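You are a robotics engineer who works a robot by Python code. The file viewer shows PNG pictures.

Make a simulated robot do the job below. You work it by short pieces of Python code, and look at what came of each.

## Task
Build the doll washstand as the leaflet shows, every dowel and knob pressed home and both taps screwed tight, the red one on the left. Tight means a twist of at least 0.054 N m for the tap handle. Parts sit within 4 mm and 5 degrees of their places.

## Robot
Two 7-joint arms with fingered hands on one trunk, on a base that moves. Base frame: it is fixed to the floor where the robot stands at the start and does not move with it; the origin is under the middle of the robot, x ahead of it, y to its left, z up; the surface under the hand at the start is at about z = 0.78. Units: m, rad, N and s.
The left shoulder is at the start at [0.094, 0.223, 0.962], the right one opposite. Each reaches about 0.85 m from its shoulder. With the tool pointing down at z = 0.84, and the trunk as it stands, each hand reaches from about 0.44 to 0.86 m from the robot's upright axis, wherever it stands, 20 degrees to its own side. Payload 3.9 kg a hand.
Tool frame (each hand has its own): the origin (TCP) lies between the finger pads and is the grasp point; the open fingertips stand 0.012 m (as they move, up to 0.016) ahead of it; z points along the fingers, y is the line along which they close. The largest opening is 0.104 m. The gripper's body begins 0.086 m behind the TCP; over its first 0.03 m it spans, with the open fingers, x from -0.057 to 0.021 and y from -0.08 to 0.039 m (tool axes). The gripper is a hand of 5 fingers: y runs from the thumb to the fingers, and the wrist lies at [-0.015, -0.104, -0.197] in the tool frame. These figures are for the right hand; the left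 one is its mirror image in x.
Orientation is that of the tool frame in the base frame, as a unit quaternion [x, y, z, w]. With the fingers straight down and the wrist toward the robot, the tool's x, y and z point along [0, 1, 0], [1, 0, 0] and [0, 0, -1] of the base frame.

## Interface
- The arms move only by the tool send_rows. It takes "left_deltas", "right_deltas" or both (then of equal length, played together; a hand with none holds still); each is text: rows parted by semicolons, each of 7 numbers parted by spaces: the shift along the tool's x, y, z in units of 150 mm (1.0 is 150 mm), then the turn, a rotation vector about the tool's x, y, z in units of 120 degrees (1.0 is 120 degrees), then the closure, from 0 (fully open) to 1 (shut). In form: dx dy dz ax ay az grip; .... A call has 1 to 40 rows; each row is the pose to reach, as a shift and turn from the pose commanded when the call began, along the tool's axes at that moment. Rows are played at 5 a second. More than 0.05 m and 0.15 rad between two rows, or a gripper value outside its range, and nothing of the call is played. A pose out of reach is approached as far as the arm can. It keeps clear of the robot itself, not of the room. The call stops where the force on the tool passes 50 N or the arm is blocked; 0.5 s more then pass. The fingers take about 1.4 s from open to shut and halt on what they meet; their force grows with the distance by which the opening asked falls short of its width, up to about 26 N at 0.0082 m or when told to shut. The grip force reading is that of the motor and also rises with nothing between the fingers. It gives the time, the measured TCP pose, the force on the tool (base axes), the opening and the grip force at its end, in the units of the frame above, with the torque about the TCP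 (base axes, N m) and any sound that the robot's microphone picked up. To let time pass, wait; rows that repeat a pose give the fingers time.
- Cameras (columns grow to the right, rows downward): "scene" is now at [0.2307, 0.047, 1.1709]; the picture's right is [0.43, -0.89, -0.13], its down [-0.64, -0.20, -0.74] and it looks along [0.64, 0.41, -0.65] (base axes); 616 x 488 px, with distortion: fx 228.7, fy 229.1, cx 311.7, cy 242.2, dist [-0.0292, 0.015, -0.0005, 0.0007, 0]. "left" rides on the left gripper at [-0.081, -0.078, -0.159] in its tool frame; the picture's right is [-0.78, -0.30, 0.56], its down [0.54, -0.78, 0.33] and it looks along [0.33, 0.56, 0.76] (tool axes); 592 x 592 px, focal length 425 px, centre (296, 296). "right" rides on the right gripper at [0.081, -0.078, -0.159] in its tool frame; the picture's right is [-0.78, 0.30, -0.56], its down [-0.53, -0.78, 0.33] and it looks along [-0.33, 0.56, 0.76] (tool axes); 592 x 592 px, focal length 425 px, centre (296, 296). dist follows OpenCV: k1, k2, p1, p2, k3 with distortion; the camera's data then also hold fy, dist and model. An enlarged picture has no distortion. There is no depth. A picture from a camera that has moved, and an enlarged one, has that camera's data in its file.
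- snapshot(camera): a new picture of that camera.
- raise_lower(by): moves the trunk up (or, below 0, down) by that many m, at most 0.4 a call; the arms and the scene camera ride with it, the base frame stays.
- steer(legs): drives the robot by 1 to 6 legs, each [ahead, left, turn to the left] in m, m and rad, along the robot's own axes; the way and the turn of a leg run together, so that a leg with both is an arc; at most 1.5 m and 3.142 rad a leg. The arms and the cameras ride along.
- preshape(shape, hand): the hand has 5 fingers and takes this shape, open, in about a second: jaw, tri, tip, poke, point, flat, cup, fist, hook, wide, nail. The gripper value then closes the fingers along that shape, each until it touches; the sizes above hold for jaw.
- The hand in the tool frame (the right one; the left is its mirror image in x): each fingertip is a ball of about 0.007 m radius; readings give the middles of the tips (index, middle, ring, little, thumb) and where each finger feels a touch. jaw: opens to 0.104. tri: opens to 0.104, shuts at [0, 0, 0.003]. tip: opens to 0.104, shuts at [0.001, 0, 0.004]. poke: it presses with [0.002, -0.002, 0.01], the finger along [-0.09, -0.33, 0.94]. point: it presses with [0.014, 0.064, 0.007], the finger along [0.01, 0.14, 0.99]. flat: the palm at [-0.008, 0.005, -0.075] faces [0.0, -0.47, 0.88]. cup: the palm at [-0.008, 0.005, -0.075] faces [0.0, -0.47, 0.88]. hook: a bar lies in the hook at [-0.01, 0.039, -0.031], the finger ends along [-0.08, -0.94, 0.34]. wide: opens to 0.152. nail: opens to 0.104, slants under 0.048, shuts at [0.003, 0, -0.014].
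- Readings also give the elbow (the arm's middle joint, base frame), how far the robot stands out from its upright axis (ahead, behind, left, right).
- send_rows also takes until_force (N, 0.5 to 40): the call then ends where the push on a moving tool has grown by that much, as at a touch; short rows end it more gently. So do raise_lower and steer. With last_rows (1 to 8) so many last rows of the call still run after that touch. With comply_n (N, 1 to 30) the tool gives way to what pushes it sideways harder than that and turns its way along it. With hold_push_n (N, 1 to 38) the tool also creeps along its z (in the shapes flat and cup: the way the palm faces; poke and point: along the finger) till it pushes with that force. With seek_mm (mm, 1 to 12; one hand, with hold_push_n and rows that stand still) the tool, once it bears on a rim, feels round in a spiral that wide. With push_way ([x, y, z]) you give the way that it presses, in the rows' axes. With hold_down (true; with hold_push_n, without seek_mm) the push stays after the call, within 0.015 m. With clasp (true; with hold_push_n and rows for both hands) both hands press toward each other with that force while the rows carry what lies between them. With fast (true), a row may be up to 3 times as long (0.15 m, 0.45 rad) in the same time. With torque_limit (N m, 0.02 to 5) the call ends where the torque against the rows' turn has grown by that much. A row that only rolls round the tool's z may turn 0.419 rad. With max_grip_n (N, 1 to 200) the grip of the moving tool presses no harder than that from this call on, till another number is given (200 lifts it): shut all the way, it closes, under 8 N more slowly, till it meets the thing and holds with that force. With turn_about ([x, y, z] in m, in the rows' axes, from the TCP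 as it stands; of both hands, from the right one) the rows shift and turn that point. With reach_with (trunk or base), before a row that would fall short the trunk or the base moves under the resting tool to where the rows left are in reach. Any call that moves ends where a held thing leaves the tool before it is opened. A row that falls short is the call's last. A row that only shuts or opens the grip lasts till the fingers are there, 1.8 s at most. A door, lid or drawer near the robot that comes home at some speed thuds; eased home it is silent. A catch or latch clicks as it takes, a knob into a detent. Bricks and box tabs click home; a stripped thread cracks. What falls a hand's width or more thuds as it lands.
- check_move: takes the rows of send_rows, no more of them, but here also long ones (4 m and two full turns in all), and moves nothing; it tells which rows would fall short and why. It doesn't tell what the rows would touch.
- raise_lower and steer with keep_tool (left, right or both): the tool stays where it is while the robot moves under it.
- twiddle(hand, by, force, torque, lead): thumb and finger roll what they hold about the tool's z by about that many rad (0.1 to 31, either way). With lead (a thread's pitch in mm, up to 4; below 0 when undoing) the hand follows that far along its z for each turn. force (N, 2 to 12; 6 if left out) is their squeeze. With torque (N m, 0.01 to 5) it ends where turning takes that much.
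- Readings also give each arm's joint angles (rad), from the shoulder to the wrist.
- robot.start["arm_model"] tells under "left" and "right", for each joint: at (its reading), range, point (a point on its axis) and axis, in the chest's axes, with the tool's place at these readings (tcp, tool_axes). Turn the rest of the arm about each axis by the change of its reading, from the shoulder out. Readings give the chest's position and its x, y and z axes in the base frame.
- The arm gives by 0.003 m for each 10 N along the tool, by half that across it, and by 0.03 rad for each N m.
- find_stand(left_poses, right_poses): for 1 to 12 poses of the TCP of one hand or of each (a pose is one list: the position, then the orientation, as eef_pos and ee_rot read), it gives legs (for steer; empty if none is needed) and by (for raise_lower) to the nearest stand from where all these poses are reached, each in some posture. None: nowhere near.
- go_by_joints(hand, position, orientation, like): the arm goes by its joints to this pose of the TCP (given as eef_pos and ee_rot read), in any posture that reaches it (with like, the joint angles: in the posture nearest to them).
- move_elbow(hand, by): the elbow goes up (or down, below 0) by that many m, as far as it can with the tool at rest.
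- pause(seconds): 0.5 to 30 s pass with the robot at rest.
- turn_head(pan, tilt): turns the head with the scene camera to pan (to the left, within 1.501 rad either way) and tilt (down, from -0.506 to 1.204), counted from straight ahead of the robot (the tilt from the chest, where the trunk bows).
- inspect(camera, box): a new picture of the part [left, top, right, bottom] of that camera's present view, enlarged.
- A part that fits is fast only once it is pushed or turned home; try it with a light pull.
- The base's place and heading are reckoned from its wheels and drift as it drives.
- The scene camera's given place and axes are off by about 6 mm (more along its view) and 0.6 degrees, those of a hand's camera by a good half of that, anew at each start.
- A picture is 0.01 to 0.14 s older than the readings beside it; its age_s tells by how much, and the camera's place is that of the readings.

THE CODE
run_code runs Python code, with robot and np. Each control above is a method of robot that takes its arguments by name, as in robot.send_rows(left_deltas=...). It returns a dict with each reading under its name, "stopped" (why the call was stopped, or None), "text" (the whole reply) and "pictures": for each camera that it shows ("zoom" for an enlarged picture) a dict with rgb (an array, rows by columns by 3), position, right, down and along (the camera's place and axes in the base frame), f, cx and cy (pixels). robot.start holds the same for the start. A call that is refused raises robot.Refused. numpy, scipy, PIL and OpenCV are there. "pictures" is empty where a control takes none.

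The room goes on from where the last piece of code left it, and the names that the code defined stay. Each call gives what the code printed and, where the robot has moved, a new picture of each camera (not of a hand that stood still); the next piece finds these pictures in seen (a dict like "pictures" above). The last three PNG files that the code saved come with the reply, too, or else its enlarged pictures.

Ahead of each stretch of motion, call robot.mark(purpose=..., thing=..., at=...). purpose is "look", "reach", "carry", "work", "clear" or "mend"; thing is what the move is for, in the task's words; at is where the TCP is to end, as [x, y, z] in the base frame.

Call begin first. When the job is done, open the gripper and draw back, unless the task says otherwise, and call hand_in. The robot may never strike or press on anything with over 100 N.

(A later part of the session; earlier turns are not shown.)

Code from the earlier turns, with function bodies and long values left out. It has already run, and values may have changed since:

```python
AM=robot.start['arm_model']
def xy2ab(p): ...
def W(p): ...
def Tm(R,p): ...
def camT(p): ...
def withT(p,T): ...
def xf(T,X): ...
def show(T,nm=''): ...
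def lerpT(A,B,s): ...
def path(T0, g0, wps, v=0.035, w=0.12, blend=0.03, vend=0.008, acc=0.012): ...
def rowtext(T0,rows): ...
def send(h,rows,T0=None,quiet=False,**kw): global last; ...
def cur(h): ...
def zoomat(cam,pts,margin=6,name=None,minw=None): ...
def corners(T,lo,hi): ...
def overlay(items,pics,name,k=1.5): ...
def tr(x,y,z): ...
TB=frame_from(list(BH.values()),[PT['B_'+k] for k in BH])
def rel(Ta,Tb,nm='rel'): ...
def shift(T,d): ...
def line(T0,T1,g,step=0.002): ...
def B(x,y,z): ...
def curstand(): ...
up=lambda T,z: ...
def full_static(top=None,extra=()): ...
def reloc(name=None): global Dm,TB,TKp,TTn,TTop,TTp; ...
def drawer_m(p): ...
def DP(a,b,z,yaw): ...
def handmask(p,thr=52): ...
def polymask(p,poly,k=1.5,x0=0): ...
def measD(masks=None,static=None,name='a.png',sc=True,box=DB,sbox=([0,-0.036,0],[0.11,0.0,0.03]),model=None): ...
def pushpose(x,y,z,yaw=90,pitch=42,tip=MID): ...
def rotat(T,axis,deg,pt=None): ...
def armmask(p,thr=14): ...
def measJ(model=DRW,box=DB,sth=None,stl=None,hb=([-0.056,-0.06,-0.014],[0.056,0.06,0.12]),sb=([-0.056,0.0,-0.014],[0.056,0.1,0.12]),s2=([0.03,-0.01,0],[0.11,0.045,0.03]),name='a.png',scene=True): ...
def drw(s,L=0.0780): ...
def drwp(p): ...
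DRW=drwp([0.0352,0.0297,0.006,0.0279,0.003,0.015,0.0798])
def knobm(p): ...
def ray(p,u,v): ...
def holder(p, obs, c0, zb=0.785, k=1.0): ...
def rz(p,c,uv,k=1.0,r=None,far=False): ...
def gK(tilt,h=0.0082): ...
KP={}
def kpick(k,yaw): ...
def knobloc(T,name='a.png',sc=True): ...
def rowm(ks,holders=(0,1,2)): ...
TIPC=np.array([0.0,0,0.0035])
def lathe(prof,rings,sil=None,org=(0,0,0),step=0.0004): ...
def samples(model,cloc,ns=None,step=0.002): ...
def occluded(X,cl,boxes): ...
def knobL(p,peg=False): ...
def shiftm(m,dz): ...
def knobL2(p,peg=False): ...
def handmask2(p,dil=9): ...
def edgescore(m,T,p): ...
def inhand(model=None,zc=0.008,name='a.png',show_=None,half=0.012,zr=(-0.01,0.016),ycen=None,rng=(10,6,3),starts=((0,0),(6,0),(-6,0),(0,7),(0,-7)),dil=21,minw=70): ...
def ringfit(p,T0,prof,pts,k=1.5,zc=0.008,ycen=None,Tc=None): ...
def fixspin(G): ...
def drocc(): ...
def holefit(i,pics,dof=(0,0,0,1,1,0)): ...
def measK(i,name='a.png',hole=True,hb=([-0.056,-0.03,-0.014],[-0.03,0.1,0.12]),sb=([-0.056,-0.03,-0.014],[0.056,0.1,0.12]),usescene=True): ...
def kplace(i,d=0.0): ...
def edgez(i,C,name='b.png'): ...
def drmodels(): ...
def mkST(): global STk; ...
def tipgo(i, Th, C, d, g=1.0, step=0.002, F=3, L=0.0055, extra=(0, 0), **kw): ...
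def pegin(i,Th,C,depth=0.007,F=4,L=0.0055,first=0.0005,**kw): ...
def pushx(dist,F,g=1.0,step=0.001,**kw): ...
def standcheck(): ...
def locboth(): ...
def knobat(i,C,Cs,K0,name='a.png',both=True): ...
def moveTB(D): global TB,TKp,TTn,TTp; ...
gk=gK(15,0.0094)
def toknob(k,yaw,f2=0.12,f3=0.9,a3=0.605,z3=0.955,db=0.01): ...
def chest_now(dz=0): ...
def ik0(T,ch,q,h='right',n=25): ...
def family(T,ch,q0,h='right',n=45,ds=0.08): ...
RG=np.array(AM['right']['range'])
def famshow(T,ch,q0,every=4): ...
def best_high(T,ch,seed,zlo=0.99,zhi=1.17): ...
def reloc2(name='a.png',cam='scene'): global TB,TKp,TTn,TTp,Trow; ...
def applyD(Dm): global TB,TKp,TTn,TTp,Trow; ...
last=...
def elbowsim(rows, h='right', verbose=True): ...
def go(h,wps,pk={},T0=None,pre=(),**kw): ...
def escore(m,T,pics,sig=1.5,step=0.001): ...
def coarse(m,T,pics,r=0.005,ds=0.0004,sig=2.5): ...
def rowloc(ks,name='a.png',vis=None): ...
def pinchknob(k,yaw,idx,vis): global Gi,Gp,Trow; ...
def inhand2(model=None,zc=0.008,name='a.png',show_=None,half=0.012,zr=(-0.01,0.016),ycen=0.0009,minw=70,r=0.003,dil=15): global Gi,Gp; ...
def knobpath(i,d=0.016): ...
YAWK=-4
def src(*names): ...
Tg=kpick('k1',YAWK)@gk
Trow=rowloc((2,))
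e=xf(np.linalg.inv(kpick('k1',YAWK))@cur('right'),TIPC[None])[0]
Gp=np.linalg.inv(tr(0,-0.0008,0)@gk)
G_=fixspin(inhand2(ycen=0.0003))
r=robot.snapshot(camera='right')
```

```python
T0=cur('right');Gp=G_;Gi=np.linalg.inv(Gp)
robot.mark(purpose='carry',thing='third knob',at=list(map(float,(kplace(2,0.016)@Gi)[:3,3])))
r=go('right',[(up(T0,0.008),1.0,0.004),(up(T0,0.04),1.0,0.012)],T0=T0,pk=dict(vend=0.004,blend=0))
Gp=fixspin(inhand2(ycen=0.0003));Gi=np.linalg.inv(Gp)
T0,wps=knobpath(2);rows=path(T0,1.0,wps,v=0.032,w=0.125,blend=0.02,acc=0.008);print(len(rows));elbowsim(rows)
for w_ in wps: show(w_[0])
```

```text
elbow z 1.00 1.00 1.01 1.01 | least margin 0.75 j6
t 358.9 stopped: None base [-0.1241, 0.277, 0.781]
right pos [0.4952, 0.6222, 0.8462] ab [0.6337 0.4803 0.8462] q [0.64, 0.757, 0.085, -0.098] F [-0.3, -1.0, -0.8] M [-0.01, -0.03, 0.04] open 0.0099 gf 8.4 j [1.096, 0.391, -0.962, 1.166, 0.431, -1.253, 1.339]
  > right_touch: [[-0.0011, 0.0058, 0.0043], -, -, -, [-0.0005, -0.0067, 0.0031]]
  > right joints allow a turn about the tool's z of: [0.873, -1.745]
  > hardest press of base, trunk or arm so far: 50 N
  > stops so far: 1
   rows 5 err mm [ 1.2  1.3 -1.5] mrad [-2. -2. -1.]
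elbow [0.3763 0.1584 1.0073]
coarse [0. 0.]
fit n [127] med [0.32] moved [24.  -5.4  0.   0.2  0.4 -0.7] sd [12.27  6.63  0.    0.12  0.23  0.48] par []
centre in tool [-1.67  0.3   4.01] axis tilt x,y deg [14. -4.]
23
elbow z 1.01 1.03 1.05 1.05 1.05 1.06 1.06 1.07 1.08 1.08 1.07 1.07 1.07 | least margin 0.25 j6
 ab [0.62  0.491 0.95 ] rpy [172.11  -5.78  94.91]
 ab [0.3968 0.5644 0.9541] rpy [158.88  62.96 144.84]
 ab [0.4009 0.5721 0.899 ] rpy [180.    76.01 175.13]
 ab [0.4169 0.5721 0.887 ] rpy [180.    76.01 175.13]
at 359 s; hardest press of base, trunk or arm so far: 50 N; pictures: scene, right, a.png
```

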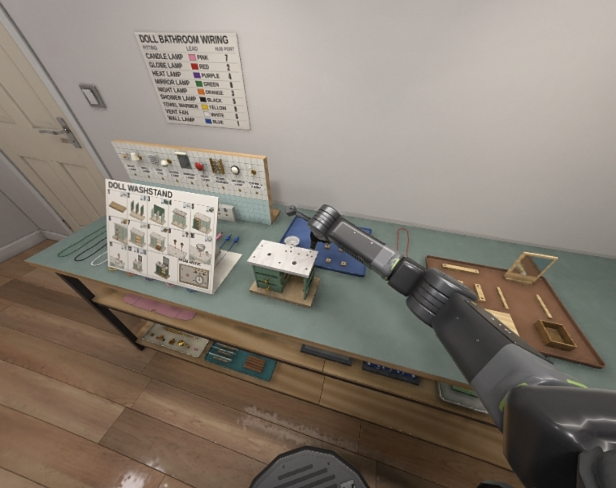

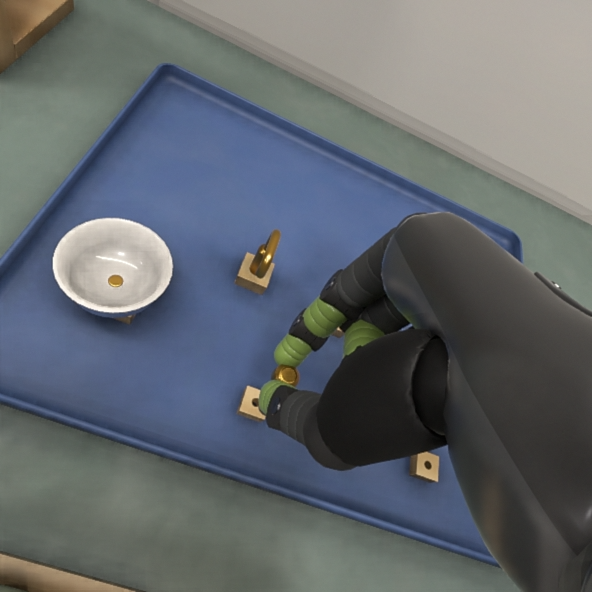

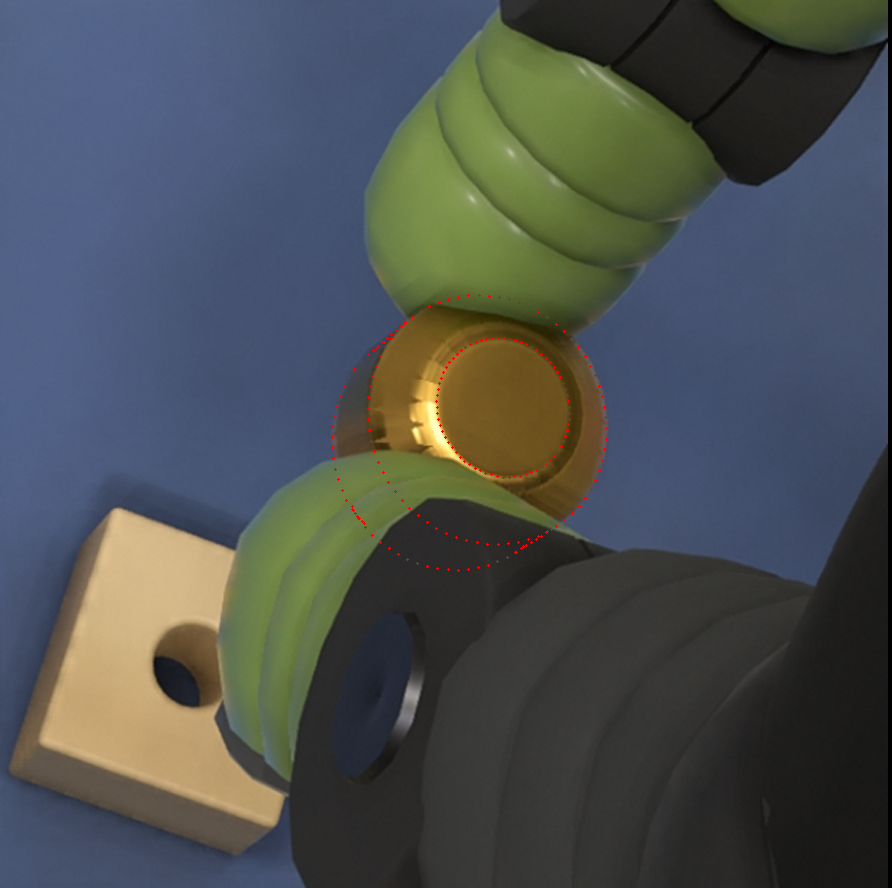

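```python
print(RG.round(2).tolist())
def jpath(rows,h='right',ch=None,q=None,every=2):
    ch=ch or chest_now();q=np.array(last[h+'_joint angles']) if q is None else q;rg=np.array(AM[h]['range'])
    for i,(T,g) in enumerate(rows):
        q,p,J=ik0(T,ch,q,h);m=np.minimum(q-rg[:,0],rg[:,1]-q)
        if i%every==0 or i==len(rows)-1: print(i,'tcp',xy2ab(T[:3,3]).round(3),'q',q.round(2),'m %.2f j%d'%(m.min(),m.argmin()+1),'elbow',xy2ab(p[3]).round(3))
    return q
jpath(rows)
c=robot.check_move(right_deltas=rowtext(T0,rows));print(c['text'])
```

```text
[[-1.15, 2.97], [-0.4, 2.57], [-2.57, 2.57], [0.03, 2.51], [-2.86, 2.86], [-2.01, 2.01], [-3.0, 3.0]]
0 tcp [0.632 0.482 0.857] q [ 1.12  0.38 -0.97  1.17  0.43 -1.27  1.32] m 0.73 j6 elbow [0.376 0.162 1.011]
2 tcp [0.626 0.486 0.901] q [ 1.18  0.39 -0.99  1.24  0.43 -1.37  1.26] m 0.64 j6 elbow [0.384 0.165 1.03 ]
4 tcp [0.613 0.493 0.949] q [ 1.26  0.39 -1.04  1.32  0.42 -1.47  1.17] m 0.54 j6 elbow [0.391 0.171 1.052]
6 tcp [0.579 0.505 0.951] q [ 1.27  0.38 -1.14  1.46  0.33 -1.53  1.11] m 0.48 j6 elbow [0.391 0.175 1.052]
8 tcp [0.544 0.516 0.951] q [ 1.29  0.35 -1.26  1.56  0.25 -1.59  1.03] m 0.42 j6 elbow [0.39  0.184 1.054]
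10 tcp [0.509 0.527 0.952] q [ 1.31  0.32 -1.38  1.65  0.18 -1.64  0.95] m 0.37 j6 elbow [0.388 0.196 1.058]
12 tcp [0.474 0.539 0.953] q [ 1.34  0.27 -1.49  1.72  0.12 -1.69  0.85] m 0.32 j6 elbow [0.385 0.211 1.063]
14 tcp [0.44  0.55  0.953] q [ 1.37  0.22 -1.61  1.78  0.06 -1.73  0.74] m 0.28 j6 elbow [0.381 0.229 1.07 ]
16 tcp [0.405 0.562 0.954] q [ 1.41  0.16 -1.72  1.82  0.03 -1.75  0.63] m 0.25 j6 elbow [0.374 0.249 1.078]
18 tcp [0.399 0.569 0.923] q [ 1.41  0.14 -1.87  1.8  -0.04 -1.68  0.55] m 0.33 j6 elbow [0.372 0.254 1.076]
20 tcp [0.403 0.572 0.899] q [ 1.4   0.13 -1.96  1.76 -0.09 -1.61  0.52] m 0.40 j6 elbow [0.37  0.254 1.071]
22 tcp [0.417 0.572 0.887] q [ 1.39  0.15 -1.97  1.72 -0.11 -1.56  0.54] m 0.45 j6 elbow [0.372 0.249 1.068]
every row is in reach
right fingertips at the last pose, as now bent (base frame): [[0.264, 0.67, 0.886], [0.207, 0.647, 0.91], [0.206, 0.644, 0.928], [0.203, 0.643, 0.941], [0.266, 0.648, 0.887]]
at 359 s; hardest press of base, trunk or arm so far: 50 N; pictures: scene
```

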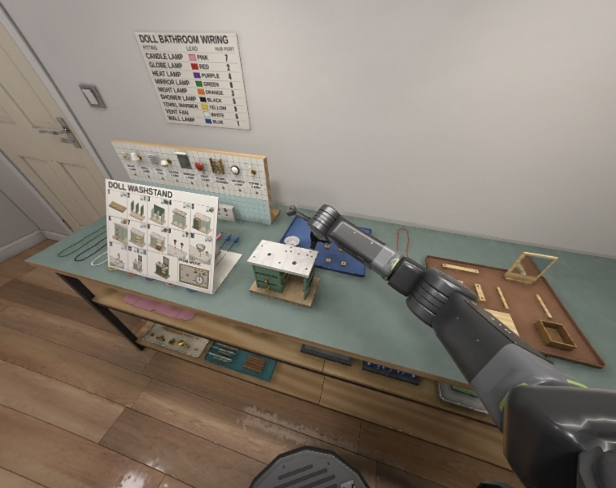

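```python
b=kplace(2,0.016)@Gi
for fr,zz,xx in((0.85,0.158,-0.088),(0.7,0.158,-0.08),(0.6,0.158,-0.08),(1.0,0.158,-0.08),(0.85,0.15,-0.075)):
    w1=Tm(lerpT(T0,b,0.12)[:3,:3],W([0.62,xy2ab(T0[:3,3])[1]+0.01,0.95]))
    w2=Tm(lerpT(T0,b,fr)[:3,:3],B(xx,0.03,zz));w3=shift(b,[-0.016,0,0.012])
    wps_=[(w1,1.0),(w2,1.0),(w3,1.0,0.028),(b,1.0,0.01)]
    rows=path(T0,1.0,wps_,v=0.032,w=0.125,blend=0.02,acc=0.008);print(fr,zz,len(rows),end=' ');elbowsim(rows)
```

```text
0.85 0.158 23 elbow z 1.01 1.03 1.05 1.05 1.05 1.06 1.06 1.07 1.08 1.08 1.07 1.07 1.07 | least margin 0.25 j6
0.7 0.158 23 elbow z 1.01 1.03 1.05 1.05 1.05 1.06 1.06 1.07 1.07 1.08 1.08 1.07 1.07 | least margin 0.20 j6
0.6 0.158 23 elbow z 1.01 1.03 1.05 1.05 1.05 1.06 1.06 1.07 1.07 1.08 1.08 1.08 1.08 | least margin 0.16 j6
1.0 0.158 24 elbow z 1.01 1.03 1.05 1.05 1.06 1.06 1.07 1.07 1.08 1.09 1.07 1.06 1.06 | least margin 0.36 j6
0.85 0.15 23 elbow z 1.01 1.03 1.05 1.05 1.05 1.06 1.06 1.07 1.07 1.07 1.07 1.07 1.07 | least margin 0.29 j6
at 359 s; hardest press of base, trunk or arm so far: 50 N; pictures: none, as the robot has not moved
```

```python
w2=Tm(b[:3,:3],B(-0.082,0.03,0.158))
r=go('right',[(w1,1.0),(w2,1.0),(w3,1.0,0.028),(b,1.0,0.01)],T0=T0,pk=dict(v=0.032,w=0.125,blend=0.02,acc=0.008))
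Tc,C,Th=measK(2)
```

```text
elbow z 1.01 1.03 1.05 1.05 1.06 1.06 1.07 1.07 1.08 1.09 1.07 1.06 1.06 | least margin 0.36 j6
t 364.2 stopped: None base [-0.1241, 0.277, 0.781]
right pos [0.2628, 0.6587, 0.8885] ab [0.4176 0.5732 0.8885] q [-0.061, 0.787, 0.051, 0.612] F [0.1, 0.3, -0.4] M [0.0, -0.02, -0.04] open 0.0099 gf 7.9 j [1.374, 0.159, -1.95, 1.726, -0.133, -1.562, 0.522]
  > right_touch: [[-0.0002, 0.0059, 0.0038], -, -, -, [-0.0004, -0.006, 0.003]]
  > right joints allow a turn about the tool's z of: [1.745, -2.443]
  > hardest press of base, trunk or arm so far: 50 N
  > stops so far: 1
   rows 24 err mm [0.6 1.8 1.5] mrad [1. 1. 8.]
elbow [0.3737 0.2482 1.0587]
fit n [761, 54] med [0.29, 0.95] moved [ 5.1 -0.   2.   1.   1.3  0.4] sd [0.44 0.88 0.86 0.09 0.03 0.04] par []
fit n [843] med [0.15] moved [ 1.1 -2.3  1.1  2.3  0.4  0.5] sd [0.71 0.93 0.88 0.16 0.12 0.16] par []
hole 2 [-39.86  38.2   91.5 ]
pred mm [ 0.9   0.98 16.21] deg [-0.29  0.02 -0.15]
fit n [119, 230] med [0.23, 0.73] moved [12.3 14.6  0.  -0.1  0.  -0. ] sd [5.4  4.73 0.   0.02 0.03 0.05] par []
knob mm [ 0.47  1.13 16.46] deg [ 0.41  0.86 -0.15]
peg tip (up,left,out) [ 0.39  1.17 10.96]
at 364 s; hardest press of base, trunk or arm so far: 50 N; pictures: scene, right, a.png
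```

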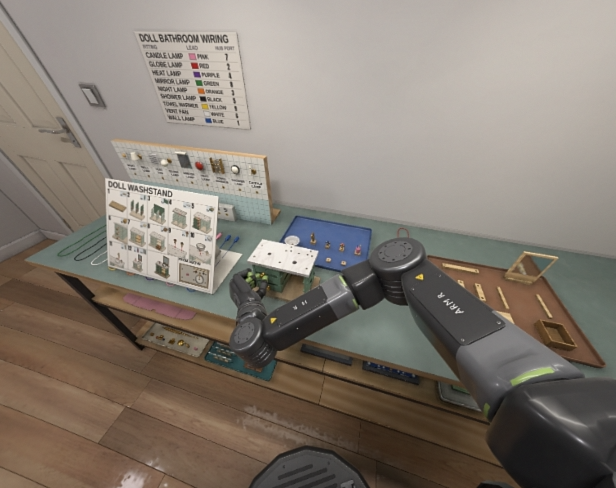

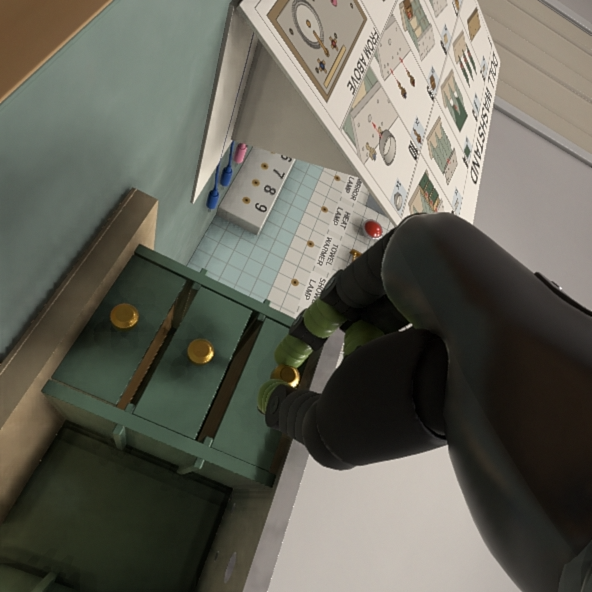

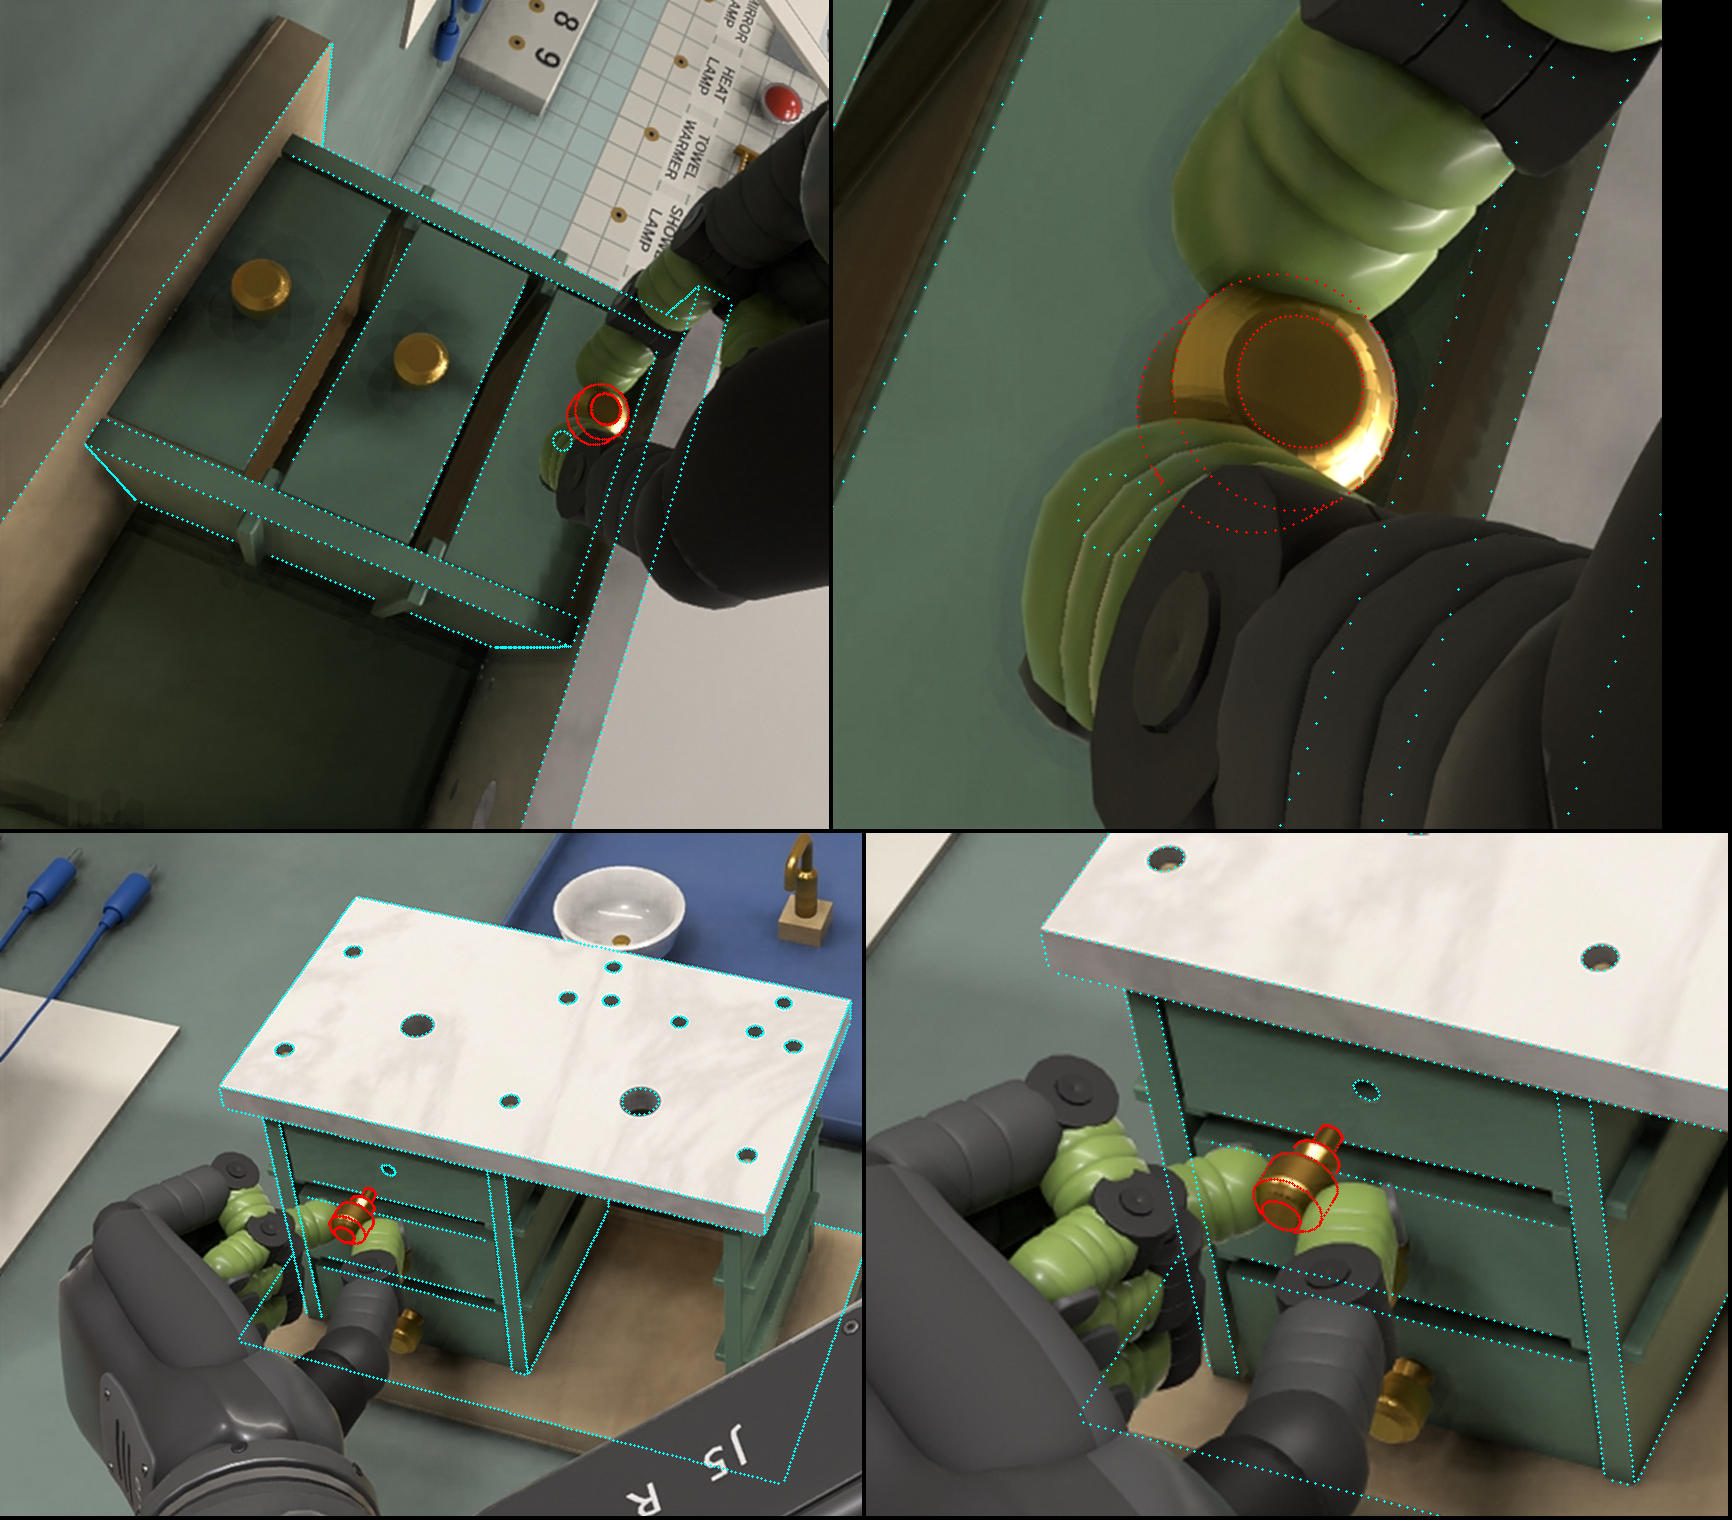

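```python
Gp=fixspin(np.linalg.inv(C@Tc)@Th);Gi=np.linalg.inv(Gp)
r=tipgo(2,Th,C,0.0013)
Tc,C,Th=measK(2,hole=False)
```

```text
t 365.6 stopped: None base [-0.1241, 0.277, 0.781]
right pos [0.2718, 0.6579, 0.8878] ab [0.4261 0.5702 0.8878] q [-0.06, 0.787, 0.051, 0.612] F [0.5, 0.2, -0.3] M [-0.03, -0.01, 0.03] open 0.0099 gf 7.7 j [1.377, 0.176, -1.948, 1.719, -0.136, -1.536, 0.524]
  > right_touch: [[0.0004, 0.0062, 0.0042], -, -, -, [0.0008, -0.0063, 0.0034]]
  > right joints allow a turn about the tool's z of: [1.92, -2.443]
  > hardest press of base, trunk or arm so far: 50 N
  > stops so far: 1
fit n [767, 53] med [0.29, 1.05] moved [ 4.9 -0.1 -0.3  2.5 -1.2 -0.3] sd [0.45 0.88 0.67 0.08 0.03 0.04] par []
fit n [731] med [0.15] moved [ 1.5 -1.9  1.3  2.4  0.4  0.4] sd [0.71 1.   0.91 0.18 0.12 0.18] par []
pred mm [ 0.48 -0.25  7.86] deg [ 0.43  0.93 -0.24]
fit n [108, 223] med [0.38, 0.58] moved [-12.8  -5.5   0.   -0.1   0.    0. ] sd [4.67 4.98 0.   0.02 0.03 0.04] par []
knob mm [ 0.55 -0.43  7.78] deg [-0.3   0.61 -0.24]
peg tip (up,left,out) [ 0.49 -0.46  2.28]
at 366 s; hardest press of base, trunk or arm so far: 50 N; pictures: scene, right, a.png
```

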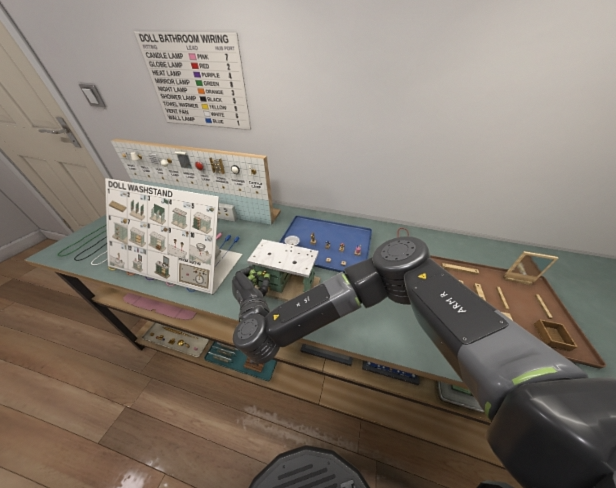

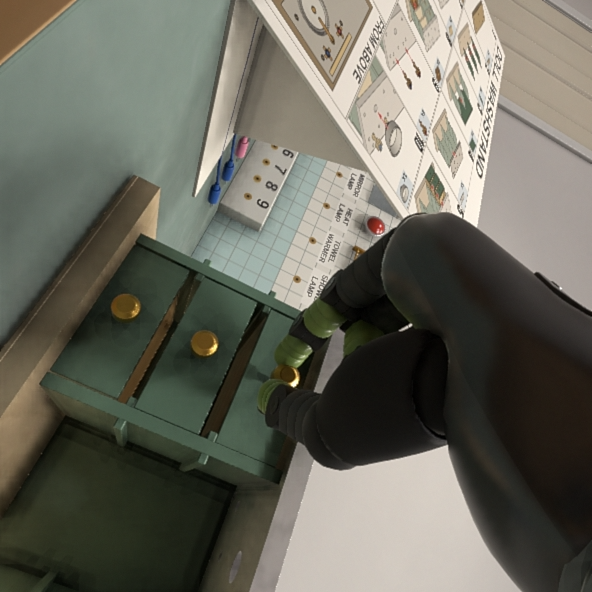

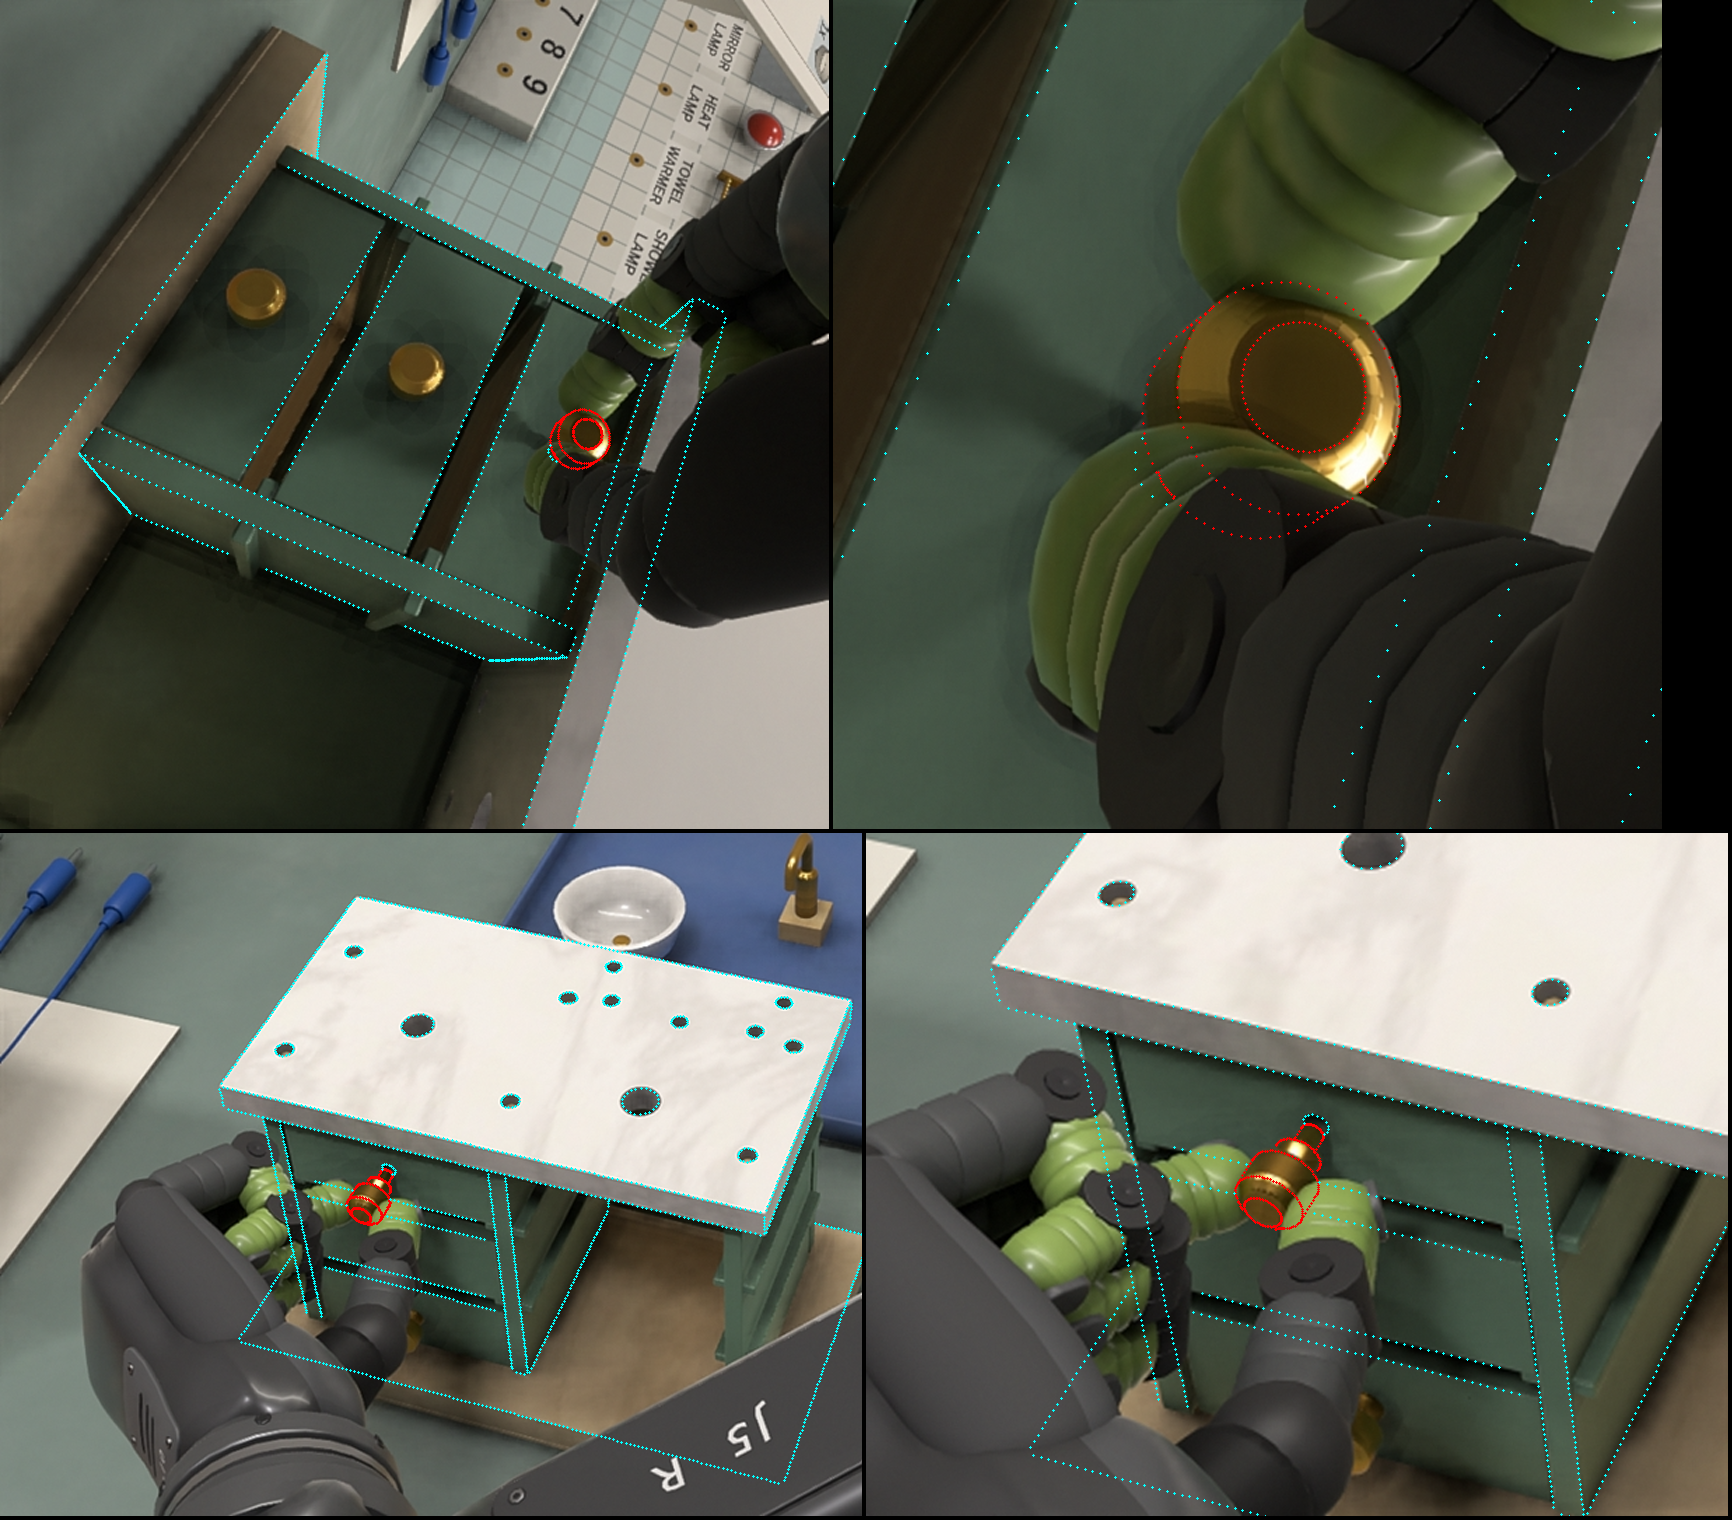

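```python
robot.mark(purpose='work',thing='third knob',at=list(map(float,(kplace(2,-0.002)@Gi)[:3,3])))
r=pegin(2,Th,C,depth=0.009,F=4.5)
C,Cs=locboth();Tk=C@cur('right')@Gp;rel(kplace(2),Tk,'pred');K=knobat(2,C,Cs,kplace(2,-0.002))
```

```text
t 368.4 stopped: None base [-0.1241, 0.277, 0.781]
right pos [0.2817, 0.6625, 0.8863] ab [0.4368 0.5722 0.8863] q [-0.06, 0.787, 0.051, 0.612] F [-0.7, -0.2, 0.3] M [0.02, 0.04, -0.01] open 0.0099 gf 7.8 j [1.379, 0.192, -1.944, 1.702, -0.138, -1.503, 0.524]
  > right_touch: [[0.0002, 0.0062, 0.0042], -, -, -, [0.0002, -0.0059, 0.0025]]
  > right joints allow a turn about the tool's z of: [1.92, -2.443]
  > hardest press of base, trunk or arm so far: 50 N
  > stops so far: 1
fit n [738] med [0.21] moved [ 4.3 -1.4  0.2  0.6 -0.5 -1.1] sd [0.47 1.67 0.65 0.11 0.03 0.06] par []
fit n [630] med [0.16] moved [ 2.4 -0.7  2.   2.5  0.5  0.4] sd [0.83 1.53 1.08 0.23 0.15 0.21] par []
pred mm [ 0.34  0.09 -3.55] deg [ 0.46  0.97 -0.29]
fit n [102, 176] med [0.65, 0.6] moved [ 1.6 24.3 -0.   0.   0.1 -0.1] sd [7.95 3.26 0.   0.   0.08 0.05] par []
seat [-35.98  38.8   91.5 ] top [-48.98  38.78  91.82]
drawer face x -38.93
at 368 s; hardest press of base, trunk or arm so far: 50 N; pictures: scene, right, a.png
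```

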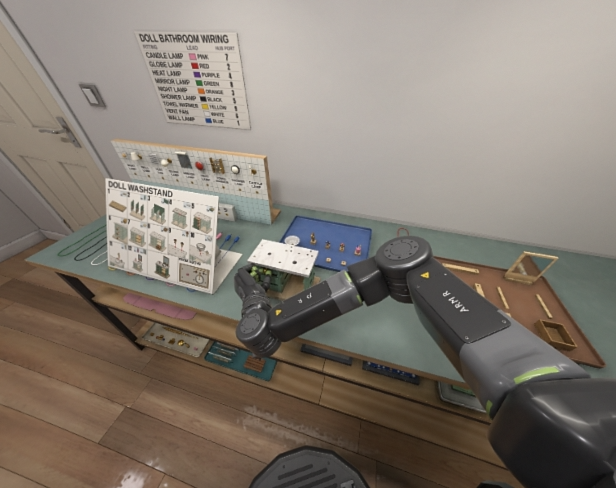

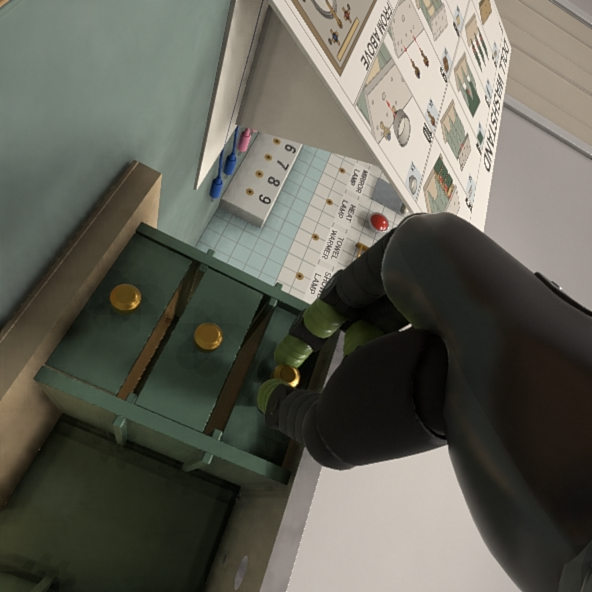

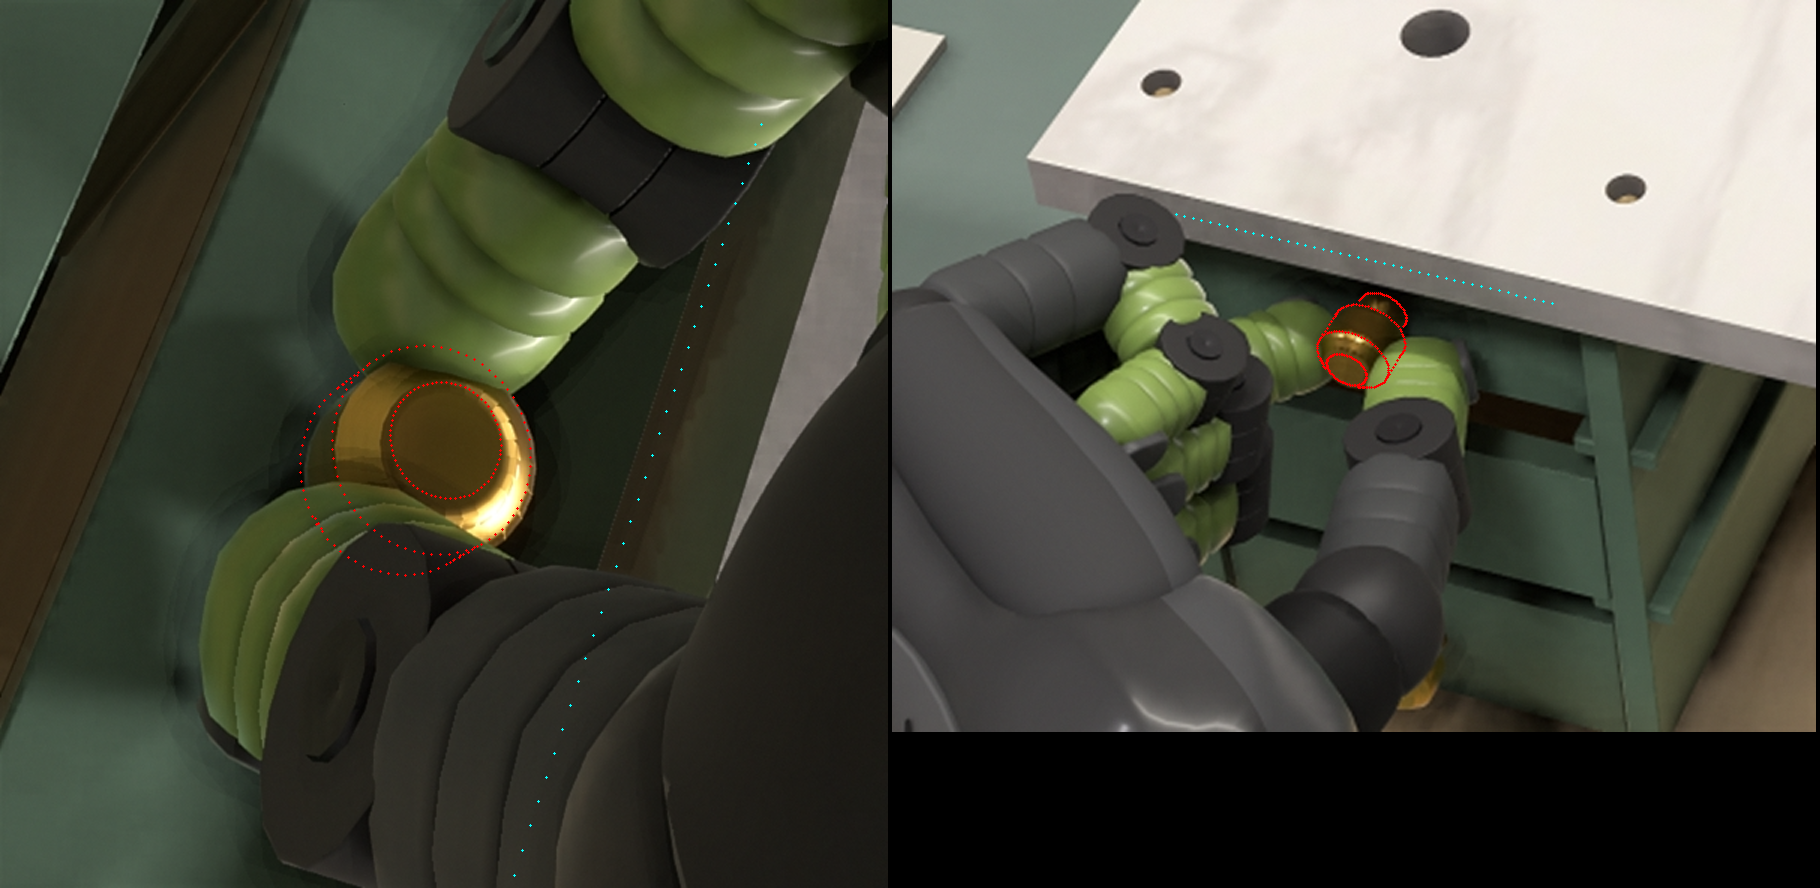

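```python
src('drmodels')
print(DRW)
zw=zoomat('right',corners(TB,[-0.045,-0.005,0.04],[-0.03,0.082,0.12]));zw=handmask2(withT(zw,C@camT(zw)),15)
zs=zoomat('scene',corners(TB,[-0.045,-0.005,0.04],[-0.03,0.082,0.12]));zs=handmask2(withT(zs,Cs@camT(zs)),7)
its=[]
for x in(-0.0397,-0.036,-0.033):
    its.append((TB,dict(lines=[((x,0.0381-0.034,0.0766+0.0005),(x,0.0381+0.034,0.0766+0.0005)),((x,0.0381-0.034,0.1064),(x,0.0381+0.034,0.1064)),((x,0.0381-0.034,0.077),(x,0.0381-0.034,0.1064))])))
overlay(its,[zw,zs],'a.png',k=1.6)
```

```text
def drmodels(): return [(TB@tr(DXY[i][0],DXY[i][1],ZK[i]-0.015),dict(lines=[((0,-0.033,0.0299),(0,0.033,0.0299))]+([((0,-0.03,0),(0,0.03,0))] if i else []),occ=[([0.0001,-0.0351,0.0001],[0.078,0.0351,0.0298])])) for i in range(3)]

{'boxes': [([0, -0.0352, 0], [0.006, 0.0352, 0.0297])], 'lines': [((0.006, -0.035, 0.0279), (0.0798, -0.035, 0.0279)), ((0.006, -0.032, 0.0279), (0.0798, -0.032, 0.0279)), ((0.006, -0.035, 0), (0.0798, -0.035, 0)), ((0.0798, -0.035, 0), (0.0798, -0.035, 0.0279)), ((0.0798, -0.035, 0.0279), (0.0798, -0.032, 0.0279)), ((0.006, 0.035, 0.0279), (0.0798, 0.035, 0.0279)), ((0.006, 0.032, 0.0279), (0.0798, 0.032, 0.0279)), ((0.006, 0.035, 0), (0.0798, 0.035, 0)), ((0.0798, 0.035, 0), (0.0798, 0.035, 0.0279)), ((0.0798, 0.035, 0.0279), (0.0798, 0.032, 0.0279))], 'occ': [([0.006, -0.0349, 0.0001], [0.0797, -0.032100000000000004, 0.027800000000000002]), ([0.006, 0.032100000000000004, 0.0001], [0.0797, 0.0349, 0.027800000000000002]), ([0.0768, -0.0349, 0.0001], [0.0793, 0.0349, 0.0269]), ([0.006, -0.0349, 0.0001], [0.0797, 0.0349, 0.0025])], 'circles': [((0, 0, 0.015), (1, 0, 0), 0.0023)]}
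at 368 s; hardest press of base, trunk or arm so far: 50 N; pictures: a.png
```

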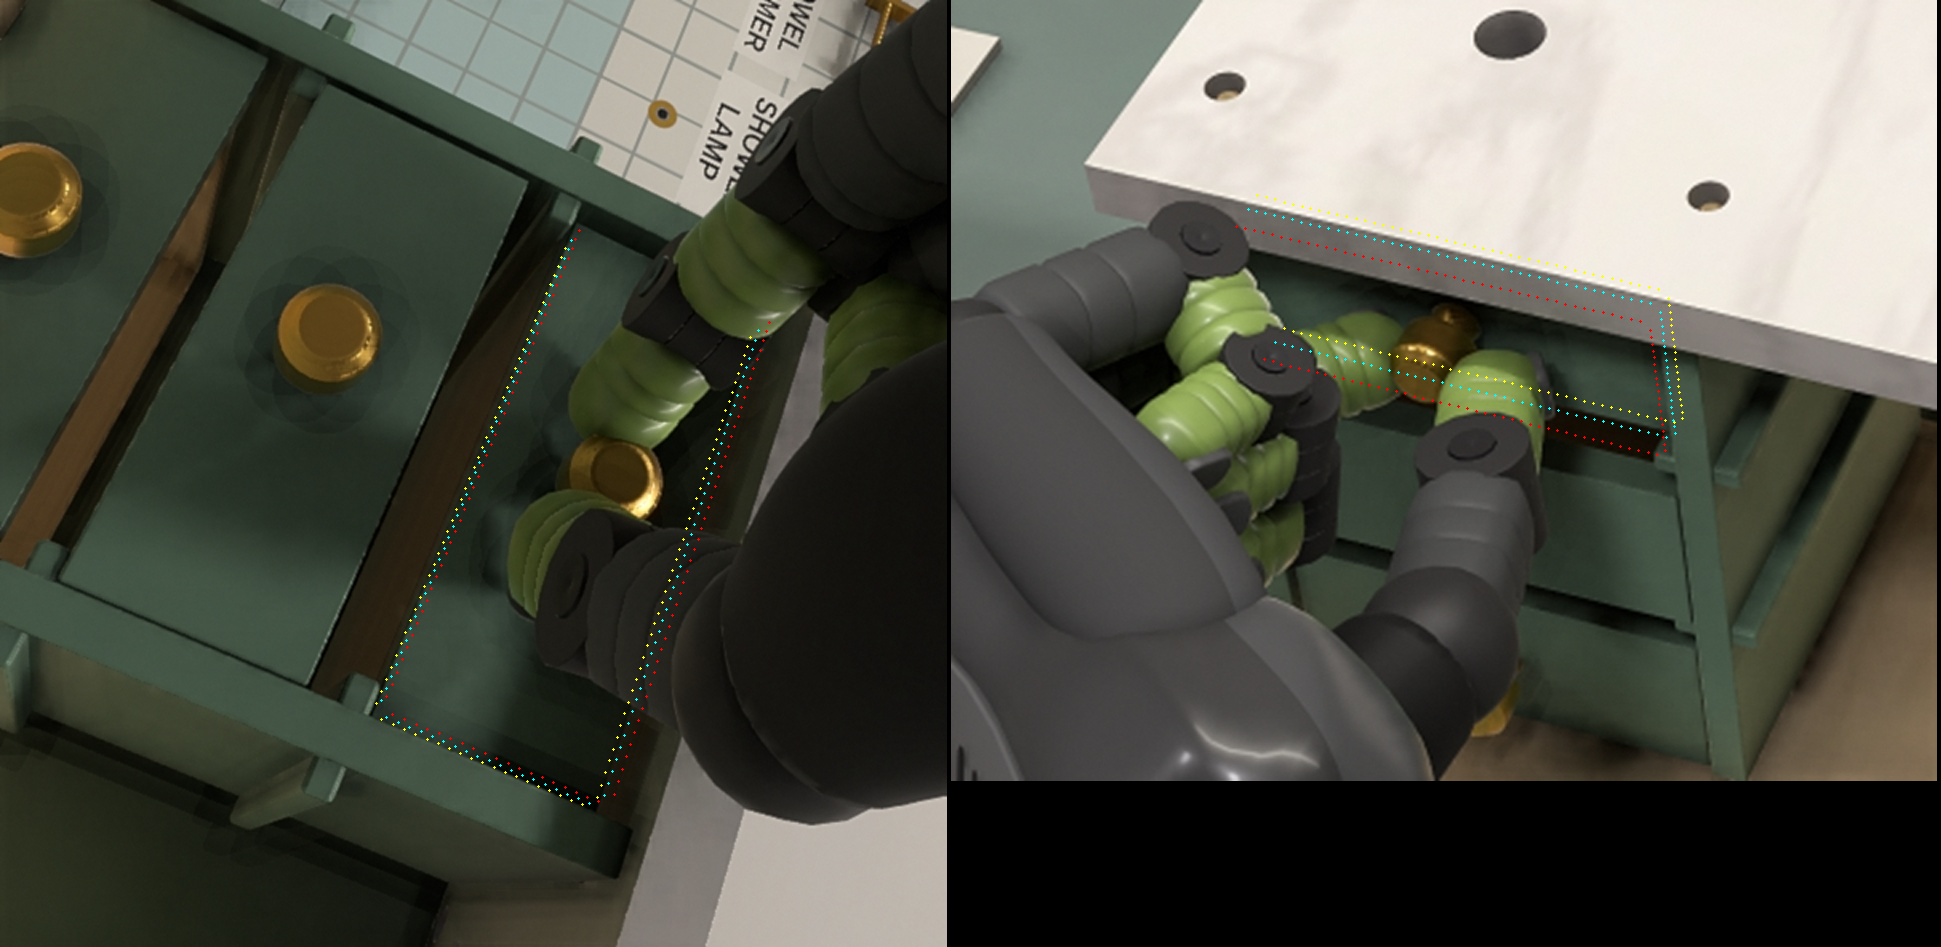

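```python
T0=cur('right');ex=TB[:3,0]
T1=T0.copy();T1[:3,3]+=ex*0.005
r=send('right',line(T0,T1,1.0,0.001),T0,until_force=4.0)
C,Cs=locboth();Tk=C@cur('right')@Gp;rel(kplace(2),Tk,'pred')
```

```text
t 369.7 stopped: None base [-0.1241, 0.277, 0.781]
right pos [0.2862, 0.6638, 0.8865] ab [0.4415 0.5724 0.8865] q [-0.06, 0.787, 0.051, 0.612] F [-2.0, -0.3, 0.6] M [0.0, -0.02, -0.01] open 0.0099 gf 8.0 j [1.382, 0.197, -1.943, 1.695, -0.138, -1.491, 0.522]
  > right_touch: [[-0.0009, 0.006, 0.0041], -, -, -, [0.0005, -0.0049, 0.002]]
  > right joints allow a turn about the tool's z of: [1.92, -2.443]
  > heard: snap
  > hardest press of base, trunk or arm so far: 50 N
  > stops so far: 1
fit n [754] med [0.22] moved [ 4.6 -2.7 -1.8  1.7  0.6  0.3] sd [0.46 1.65 0.75 0.11 0.03 0.06] par []
fit n [640] med [0.15] moved [ 1.9 -0.4  1.7  2.4  0.4  0.4] sd [0.81 1.16 0.97 0.25 0.15 0.22] par []
pred mm [ 0.8   0.5  -7.44] deg [ 0.5   0.98 -0.28]
at 370 s; hardest press of base, trunk or arm so far: 50 N; pictures: scene, right, 1538_zoom.png, 1540_zoom.png
```

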